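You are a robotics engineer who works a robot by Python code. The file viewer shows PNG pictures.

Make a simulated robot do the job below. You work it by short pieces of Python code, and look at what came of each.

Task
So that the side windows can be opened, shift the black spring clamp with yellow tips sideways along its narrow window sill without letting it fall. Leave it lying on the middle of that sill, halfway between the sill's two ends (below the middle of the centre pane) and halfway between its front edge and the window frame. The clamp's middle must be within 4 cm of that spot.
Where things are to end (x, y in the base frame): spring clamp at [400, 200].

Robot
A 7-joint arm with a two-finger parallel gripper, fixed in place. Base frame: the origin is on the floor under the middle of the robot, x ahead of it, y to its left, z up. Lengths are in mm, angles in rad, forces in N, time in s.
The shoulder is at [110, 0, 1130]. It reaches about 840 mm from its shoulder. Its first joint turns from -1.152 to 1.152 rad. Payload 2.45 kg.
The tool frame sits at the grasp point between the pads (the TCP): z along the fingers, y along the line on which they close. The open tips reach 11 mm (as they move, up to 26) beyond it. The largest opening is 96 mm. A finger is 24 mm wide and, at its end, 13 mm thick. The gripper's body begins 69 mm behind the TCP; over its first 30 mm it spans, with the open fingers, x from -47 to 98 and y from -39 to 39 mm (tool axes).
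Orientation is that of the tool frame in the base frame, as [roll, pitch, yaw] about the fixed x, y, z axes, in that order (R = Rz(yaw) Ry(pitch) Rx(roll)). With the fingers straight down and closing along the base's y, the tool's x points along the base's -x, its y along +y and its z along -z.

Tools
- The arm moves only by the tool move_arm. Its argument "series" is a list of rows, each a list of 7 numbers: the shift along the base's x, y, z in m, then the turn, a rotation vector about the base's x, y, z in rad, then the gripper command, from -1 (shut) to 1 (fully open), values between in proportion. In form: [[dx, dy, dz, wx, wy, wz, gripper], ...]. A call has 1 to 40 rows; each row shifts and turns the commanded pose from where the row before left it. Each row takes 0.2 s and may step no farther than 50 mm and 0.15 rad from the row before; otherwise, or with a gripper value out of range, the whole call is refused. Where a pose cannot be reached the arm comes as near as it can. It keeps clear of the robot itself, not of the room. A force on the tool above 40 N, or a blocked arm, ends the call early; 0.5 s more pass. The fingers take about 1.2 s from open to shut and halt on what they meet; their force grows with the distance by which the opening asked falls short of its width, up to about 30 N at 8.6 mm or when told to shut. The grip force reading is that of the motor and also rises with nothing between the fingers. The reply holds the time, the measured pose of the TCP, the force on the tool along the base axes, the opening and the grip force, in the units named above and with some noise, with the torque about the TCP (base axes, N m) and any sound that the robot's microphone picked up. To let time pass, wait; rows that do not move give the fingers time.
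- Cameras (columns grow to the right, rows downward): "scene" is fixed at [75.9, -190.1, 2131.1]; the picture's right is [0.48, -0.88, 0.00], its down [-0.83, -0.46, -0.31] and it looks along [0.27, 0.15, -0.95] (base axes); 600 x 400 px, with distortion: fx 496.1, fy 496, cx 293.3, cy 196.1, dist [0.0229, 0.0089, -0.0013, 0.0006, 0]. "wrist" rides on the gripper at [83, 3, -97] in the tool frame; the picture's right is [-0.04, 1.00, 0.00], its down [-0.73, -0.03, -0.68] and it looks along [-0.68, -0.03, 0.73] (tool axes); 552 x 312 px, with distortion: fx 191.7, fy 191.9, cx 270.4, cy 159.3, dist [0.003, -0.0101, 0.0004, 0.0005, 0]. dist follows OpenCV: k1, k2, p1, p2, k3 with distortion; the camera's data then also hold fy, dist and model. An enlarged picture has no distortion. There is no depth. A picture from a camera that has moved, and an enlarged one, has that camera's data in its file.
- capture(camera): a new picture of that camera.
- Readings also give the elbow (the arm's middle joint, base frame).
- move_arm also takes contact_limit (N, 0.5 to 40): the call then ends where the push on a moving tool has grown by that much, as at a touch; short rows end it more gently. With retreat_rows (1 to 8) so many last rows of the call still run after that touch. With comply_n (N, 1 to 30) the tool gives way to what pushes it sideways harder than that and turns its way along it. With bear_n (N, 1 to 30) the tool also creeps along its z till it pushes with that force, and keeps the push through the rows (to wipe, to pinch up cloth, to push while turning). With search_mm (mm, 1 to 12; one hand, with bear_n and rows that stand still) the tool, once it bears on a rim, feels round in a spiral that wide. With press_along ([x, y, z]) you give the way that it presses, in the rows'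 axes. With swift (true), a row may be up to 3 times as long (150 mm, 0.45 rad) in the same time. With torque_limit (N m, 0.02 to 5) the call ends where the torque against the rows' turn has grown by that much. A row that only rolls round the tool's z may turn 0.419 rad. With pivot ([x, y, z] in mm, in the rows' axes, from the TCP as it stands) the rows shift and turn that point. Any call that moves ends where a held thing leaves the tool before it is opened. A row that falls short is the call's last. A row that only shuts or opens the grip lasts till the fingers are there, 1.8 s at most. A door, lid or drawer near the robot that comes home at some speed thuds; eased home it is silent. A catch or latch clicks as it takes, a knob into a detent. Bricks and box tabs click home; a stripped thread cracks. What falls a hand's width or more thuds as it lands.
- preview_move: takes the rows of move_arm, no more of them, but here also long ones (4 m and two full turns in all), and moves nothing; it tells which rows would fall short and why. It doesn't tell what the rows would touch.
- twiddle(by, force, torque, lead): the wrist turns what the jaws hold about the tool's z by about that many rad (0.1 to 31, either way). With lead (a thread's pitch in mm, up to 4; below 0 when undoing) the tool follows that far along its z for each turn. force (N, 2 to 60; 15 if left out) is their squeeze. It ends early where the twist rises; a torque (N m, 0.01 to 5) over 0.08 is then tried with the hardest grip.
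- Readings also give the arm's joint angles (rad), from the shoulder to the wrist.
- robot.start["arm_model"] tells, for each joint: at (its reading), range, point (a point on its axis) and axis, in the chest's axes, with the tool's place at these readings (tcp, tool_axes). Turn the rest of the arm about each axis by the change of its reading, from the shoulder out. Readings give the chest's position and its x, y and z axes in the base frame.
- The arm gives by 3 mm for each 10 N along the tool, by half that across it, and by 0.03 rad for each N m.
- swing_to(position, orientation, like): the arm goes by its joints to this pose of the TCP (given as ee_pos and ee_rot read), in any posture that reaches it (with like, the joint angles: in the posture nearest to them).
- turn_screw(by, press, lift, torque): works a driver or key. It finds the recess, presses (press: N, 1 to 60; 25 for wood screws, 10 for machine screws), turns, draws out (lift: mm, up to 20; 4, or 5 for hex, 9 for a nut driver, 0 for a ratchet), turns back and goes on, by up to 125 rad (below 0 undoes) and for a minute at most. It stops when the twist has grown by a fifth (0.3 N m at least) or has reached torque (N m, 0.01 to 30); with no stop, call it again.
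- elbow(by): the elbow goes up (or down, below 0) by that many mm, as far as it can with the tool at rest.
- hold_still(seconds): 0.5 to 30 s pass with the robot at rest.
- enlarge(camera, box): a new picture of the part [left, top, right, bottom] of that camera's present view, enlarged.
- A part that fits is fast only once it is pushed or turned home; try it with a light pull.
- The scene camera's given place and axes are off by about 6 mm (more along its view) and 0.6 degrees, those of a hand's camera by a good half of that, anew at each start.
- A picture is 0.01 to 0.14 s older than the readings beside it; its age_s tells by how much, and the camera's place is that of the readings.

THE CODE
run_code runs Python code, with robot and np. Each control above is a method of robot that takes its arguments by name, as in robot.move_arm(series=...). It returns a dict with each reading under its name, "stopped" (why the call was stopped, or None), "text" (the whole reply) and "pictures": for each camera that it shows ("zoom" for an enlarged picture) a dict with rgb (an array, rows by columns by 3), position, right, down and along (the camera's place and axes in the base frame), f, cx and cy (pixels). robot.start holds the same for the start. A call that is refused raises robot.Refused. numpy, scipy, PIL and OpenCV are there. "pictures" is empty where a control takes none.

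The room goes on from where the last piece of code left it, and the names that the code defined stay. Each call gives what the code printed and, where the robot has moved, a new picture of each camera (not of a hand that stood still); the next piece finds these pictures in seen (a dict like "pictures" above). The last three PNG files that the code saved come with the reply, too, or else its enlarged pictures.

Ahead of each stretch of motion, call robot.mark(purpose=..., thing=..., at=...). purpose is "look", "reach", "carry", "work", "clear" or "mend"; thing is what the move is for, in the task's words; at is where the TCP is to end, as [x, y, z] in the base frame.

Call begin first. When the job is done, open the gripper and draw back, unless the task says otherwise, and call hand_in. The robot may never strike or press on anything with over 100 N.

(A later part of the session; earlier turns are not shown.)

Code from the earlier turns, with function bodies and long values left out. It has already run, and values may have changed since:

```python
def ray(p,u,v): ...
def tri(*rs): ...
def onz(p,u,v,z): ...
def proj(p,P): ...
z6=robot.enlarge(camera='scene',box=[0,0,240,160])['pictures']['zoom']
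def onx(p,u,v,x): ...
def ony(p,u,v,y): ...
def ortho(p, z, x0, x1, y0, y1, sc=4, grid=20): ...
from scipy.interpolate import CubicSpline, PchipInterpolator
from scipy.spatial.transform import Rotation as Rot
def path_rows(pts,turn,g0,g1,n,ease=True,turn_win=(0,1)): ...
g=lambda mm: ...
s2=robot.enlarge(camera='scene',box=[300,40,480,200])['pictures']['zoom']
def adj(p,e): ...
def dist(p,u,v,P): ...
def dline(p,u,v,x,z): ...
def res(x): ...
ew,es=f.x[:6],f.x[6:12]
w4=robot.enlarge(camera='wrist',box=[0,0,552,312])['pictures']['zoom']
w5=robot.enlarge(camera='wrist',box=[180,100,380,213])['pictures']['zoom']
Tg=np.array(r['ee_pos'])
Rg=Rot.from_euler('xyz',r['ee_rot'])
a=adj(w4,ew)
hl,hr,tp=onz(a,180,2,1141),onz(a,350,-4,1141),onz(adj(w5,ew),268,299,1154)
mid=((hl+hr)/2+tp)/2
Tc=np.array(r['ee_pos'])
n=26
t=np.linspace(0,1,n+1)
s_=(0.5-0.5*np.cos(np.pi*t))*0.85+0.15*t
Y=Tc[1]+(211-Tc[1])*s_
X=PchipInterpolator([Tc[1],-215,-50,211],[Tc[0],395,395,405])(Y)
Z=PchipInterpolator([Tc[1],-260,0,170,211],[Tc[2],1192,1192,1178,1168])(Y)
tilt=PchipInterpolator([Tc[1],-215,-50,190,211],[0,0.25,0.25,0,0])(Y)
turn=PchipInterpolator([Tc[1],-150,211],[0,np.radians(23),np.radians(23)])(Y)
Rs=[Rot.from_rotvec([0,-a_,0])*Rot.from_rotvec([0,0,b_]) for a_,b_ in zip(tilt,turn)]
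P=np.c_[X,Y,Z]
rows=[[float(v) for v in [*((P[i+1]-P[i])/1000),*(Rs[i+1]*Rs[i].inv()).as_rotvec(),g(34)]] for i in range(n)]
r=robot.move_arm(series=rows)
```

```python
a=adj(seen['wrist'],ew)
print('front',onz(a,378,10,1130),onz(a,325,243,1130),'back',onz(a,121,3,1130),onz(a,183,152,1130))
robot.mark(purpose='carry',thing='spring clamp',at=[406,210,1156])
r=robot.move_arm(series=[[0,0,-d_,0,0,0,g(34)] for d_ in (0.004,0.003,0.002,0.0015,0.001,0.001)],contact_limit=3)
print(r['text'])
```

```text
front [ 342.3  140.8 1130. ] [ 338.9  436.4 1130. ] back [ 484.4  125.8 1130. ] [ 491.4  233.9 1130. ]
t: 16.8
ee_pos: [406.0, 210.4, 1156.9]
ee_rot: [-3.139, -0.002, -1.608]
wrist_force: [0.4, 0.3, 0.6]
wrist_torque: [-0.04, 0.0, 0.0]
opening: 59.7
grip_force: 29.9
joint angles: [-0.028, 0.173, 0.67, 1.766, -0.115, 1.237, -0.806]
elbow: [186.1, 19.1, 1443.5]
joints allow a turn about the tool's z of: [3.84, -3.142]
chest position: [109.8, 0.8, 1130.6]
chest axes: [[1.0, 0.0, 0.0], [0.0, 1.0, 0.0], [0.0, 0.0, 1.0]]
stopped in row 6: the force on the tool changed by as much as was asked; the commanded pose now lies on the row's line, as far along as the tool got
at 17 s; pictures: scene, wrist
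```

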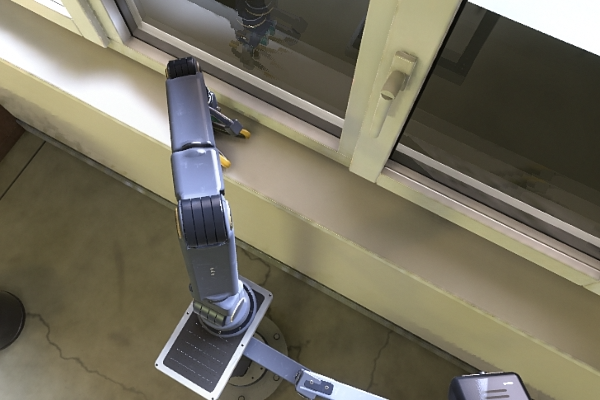

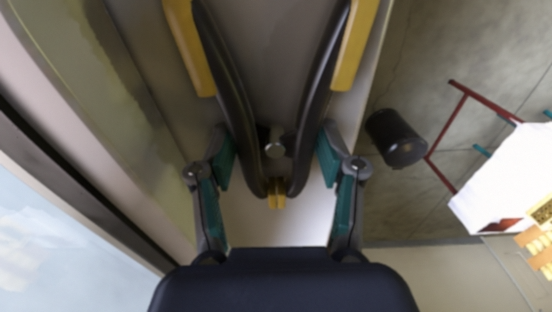

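```python
robot.mark(purpose='clear',thing='spring clamp',at=[356,210,1287])
rows=[[0,0,0,0,0,0,g(78)],
      [0,0,0.010,0,0,0,g(78)],[0,0,0.020,0,0,0,g(78)],[-0.003,0,0.027,0,0,0,g(78)],
      [-0.012,0,0.028,0,0,0,g(84)],[-0.016,0,0.023,0,0,0,g(90)],[-0.013,0,0.015,0,0,0,1],[-0.006,0,0.007,0,0,0,1]]
r=robot.move_arm(series=rows)
print(r['text'])
sf=robot.enlarge(camera='scene',box=[165,85,285,185])['pictures']['zoom']
wf=robot.enlarge(camera='wrist',box=[110,0,340,130])['pictures']['zoom']
```

```text
t: 19.4
ee_pos: [355.9, 211.4, 1288.3]
ee_rot: [-3.138, -0.002, -1.607]
wrist_force: [-0.8, 0.3, 0.7]
wrist_torque: [0.02, -0.02, 0.03]
opening: 95.9
grip_force: 0.1
joint angles: [-0.031, 0.003, 0.681, 1.487, -0.005, 1.649, -0.824]
elbow: [131.1, 17.3, 1451.7]
joints allow a turn about the tool's z of: [3.84, -2.094]
chest position: [109.8, 0.8, 1130.6]
chest axes: [[1.0, 0.0, 0.0], [0.0, 1.0, 0.0], [0.0, 0.0, 1.0]]
at 19 s; pictures: scene, wrist, 036_zoom.png, 037_zoom.png
```

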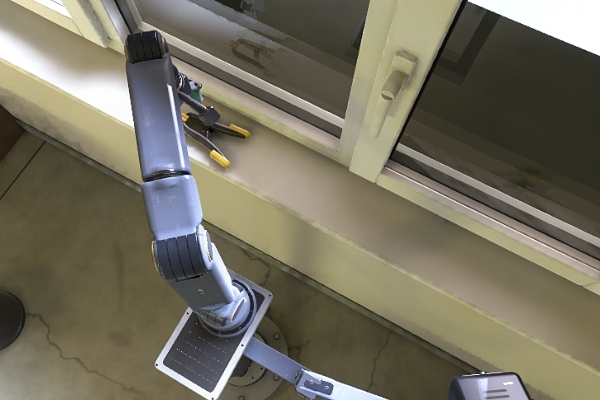

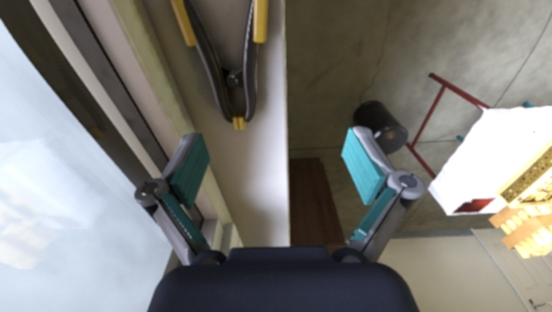

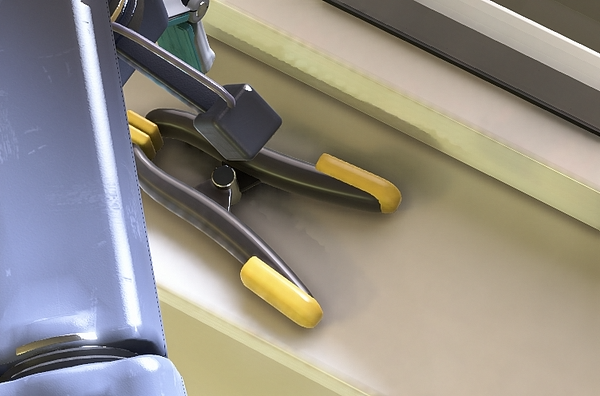

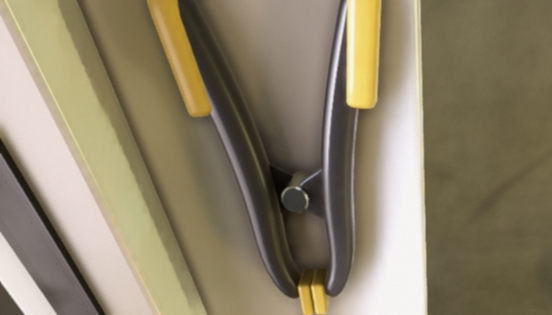

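```python
a=adj(sf,es);b=adj(wf,ew)
print('pin',tri(ray(a,223,176),ray(b,294,199)),onz(sf,223,176,1155),onz(wf,294,199,1155))
h1,h2,tp=onz(a,398,207,1141),onz(a,320,320,1141),onz(adj(seen['wrist'],ew),240,130,1154)
print(h1,h2,tp,'middle',((h1+h2)/2+tp)/2)
```

```text
pin (array([ 404.5,  204.8, 1162.5]), [0.2, 0.2]) [ 398.5  202.9 1155. ] [ 404.3  210.3 1155. ]
[ 441.9  119.  1141. ] [ 363.6  122.2 1141. ] [ 409.1  276.9 1154. ] middle [ 405.925  198.75  1147.5  ]
at 19 s; pictures: none, as the robot has not moved
```

Request:
hand_in()

```text
Handed in.
```

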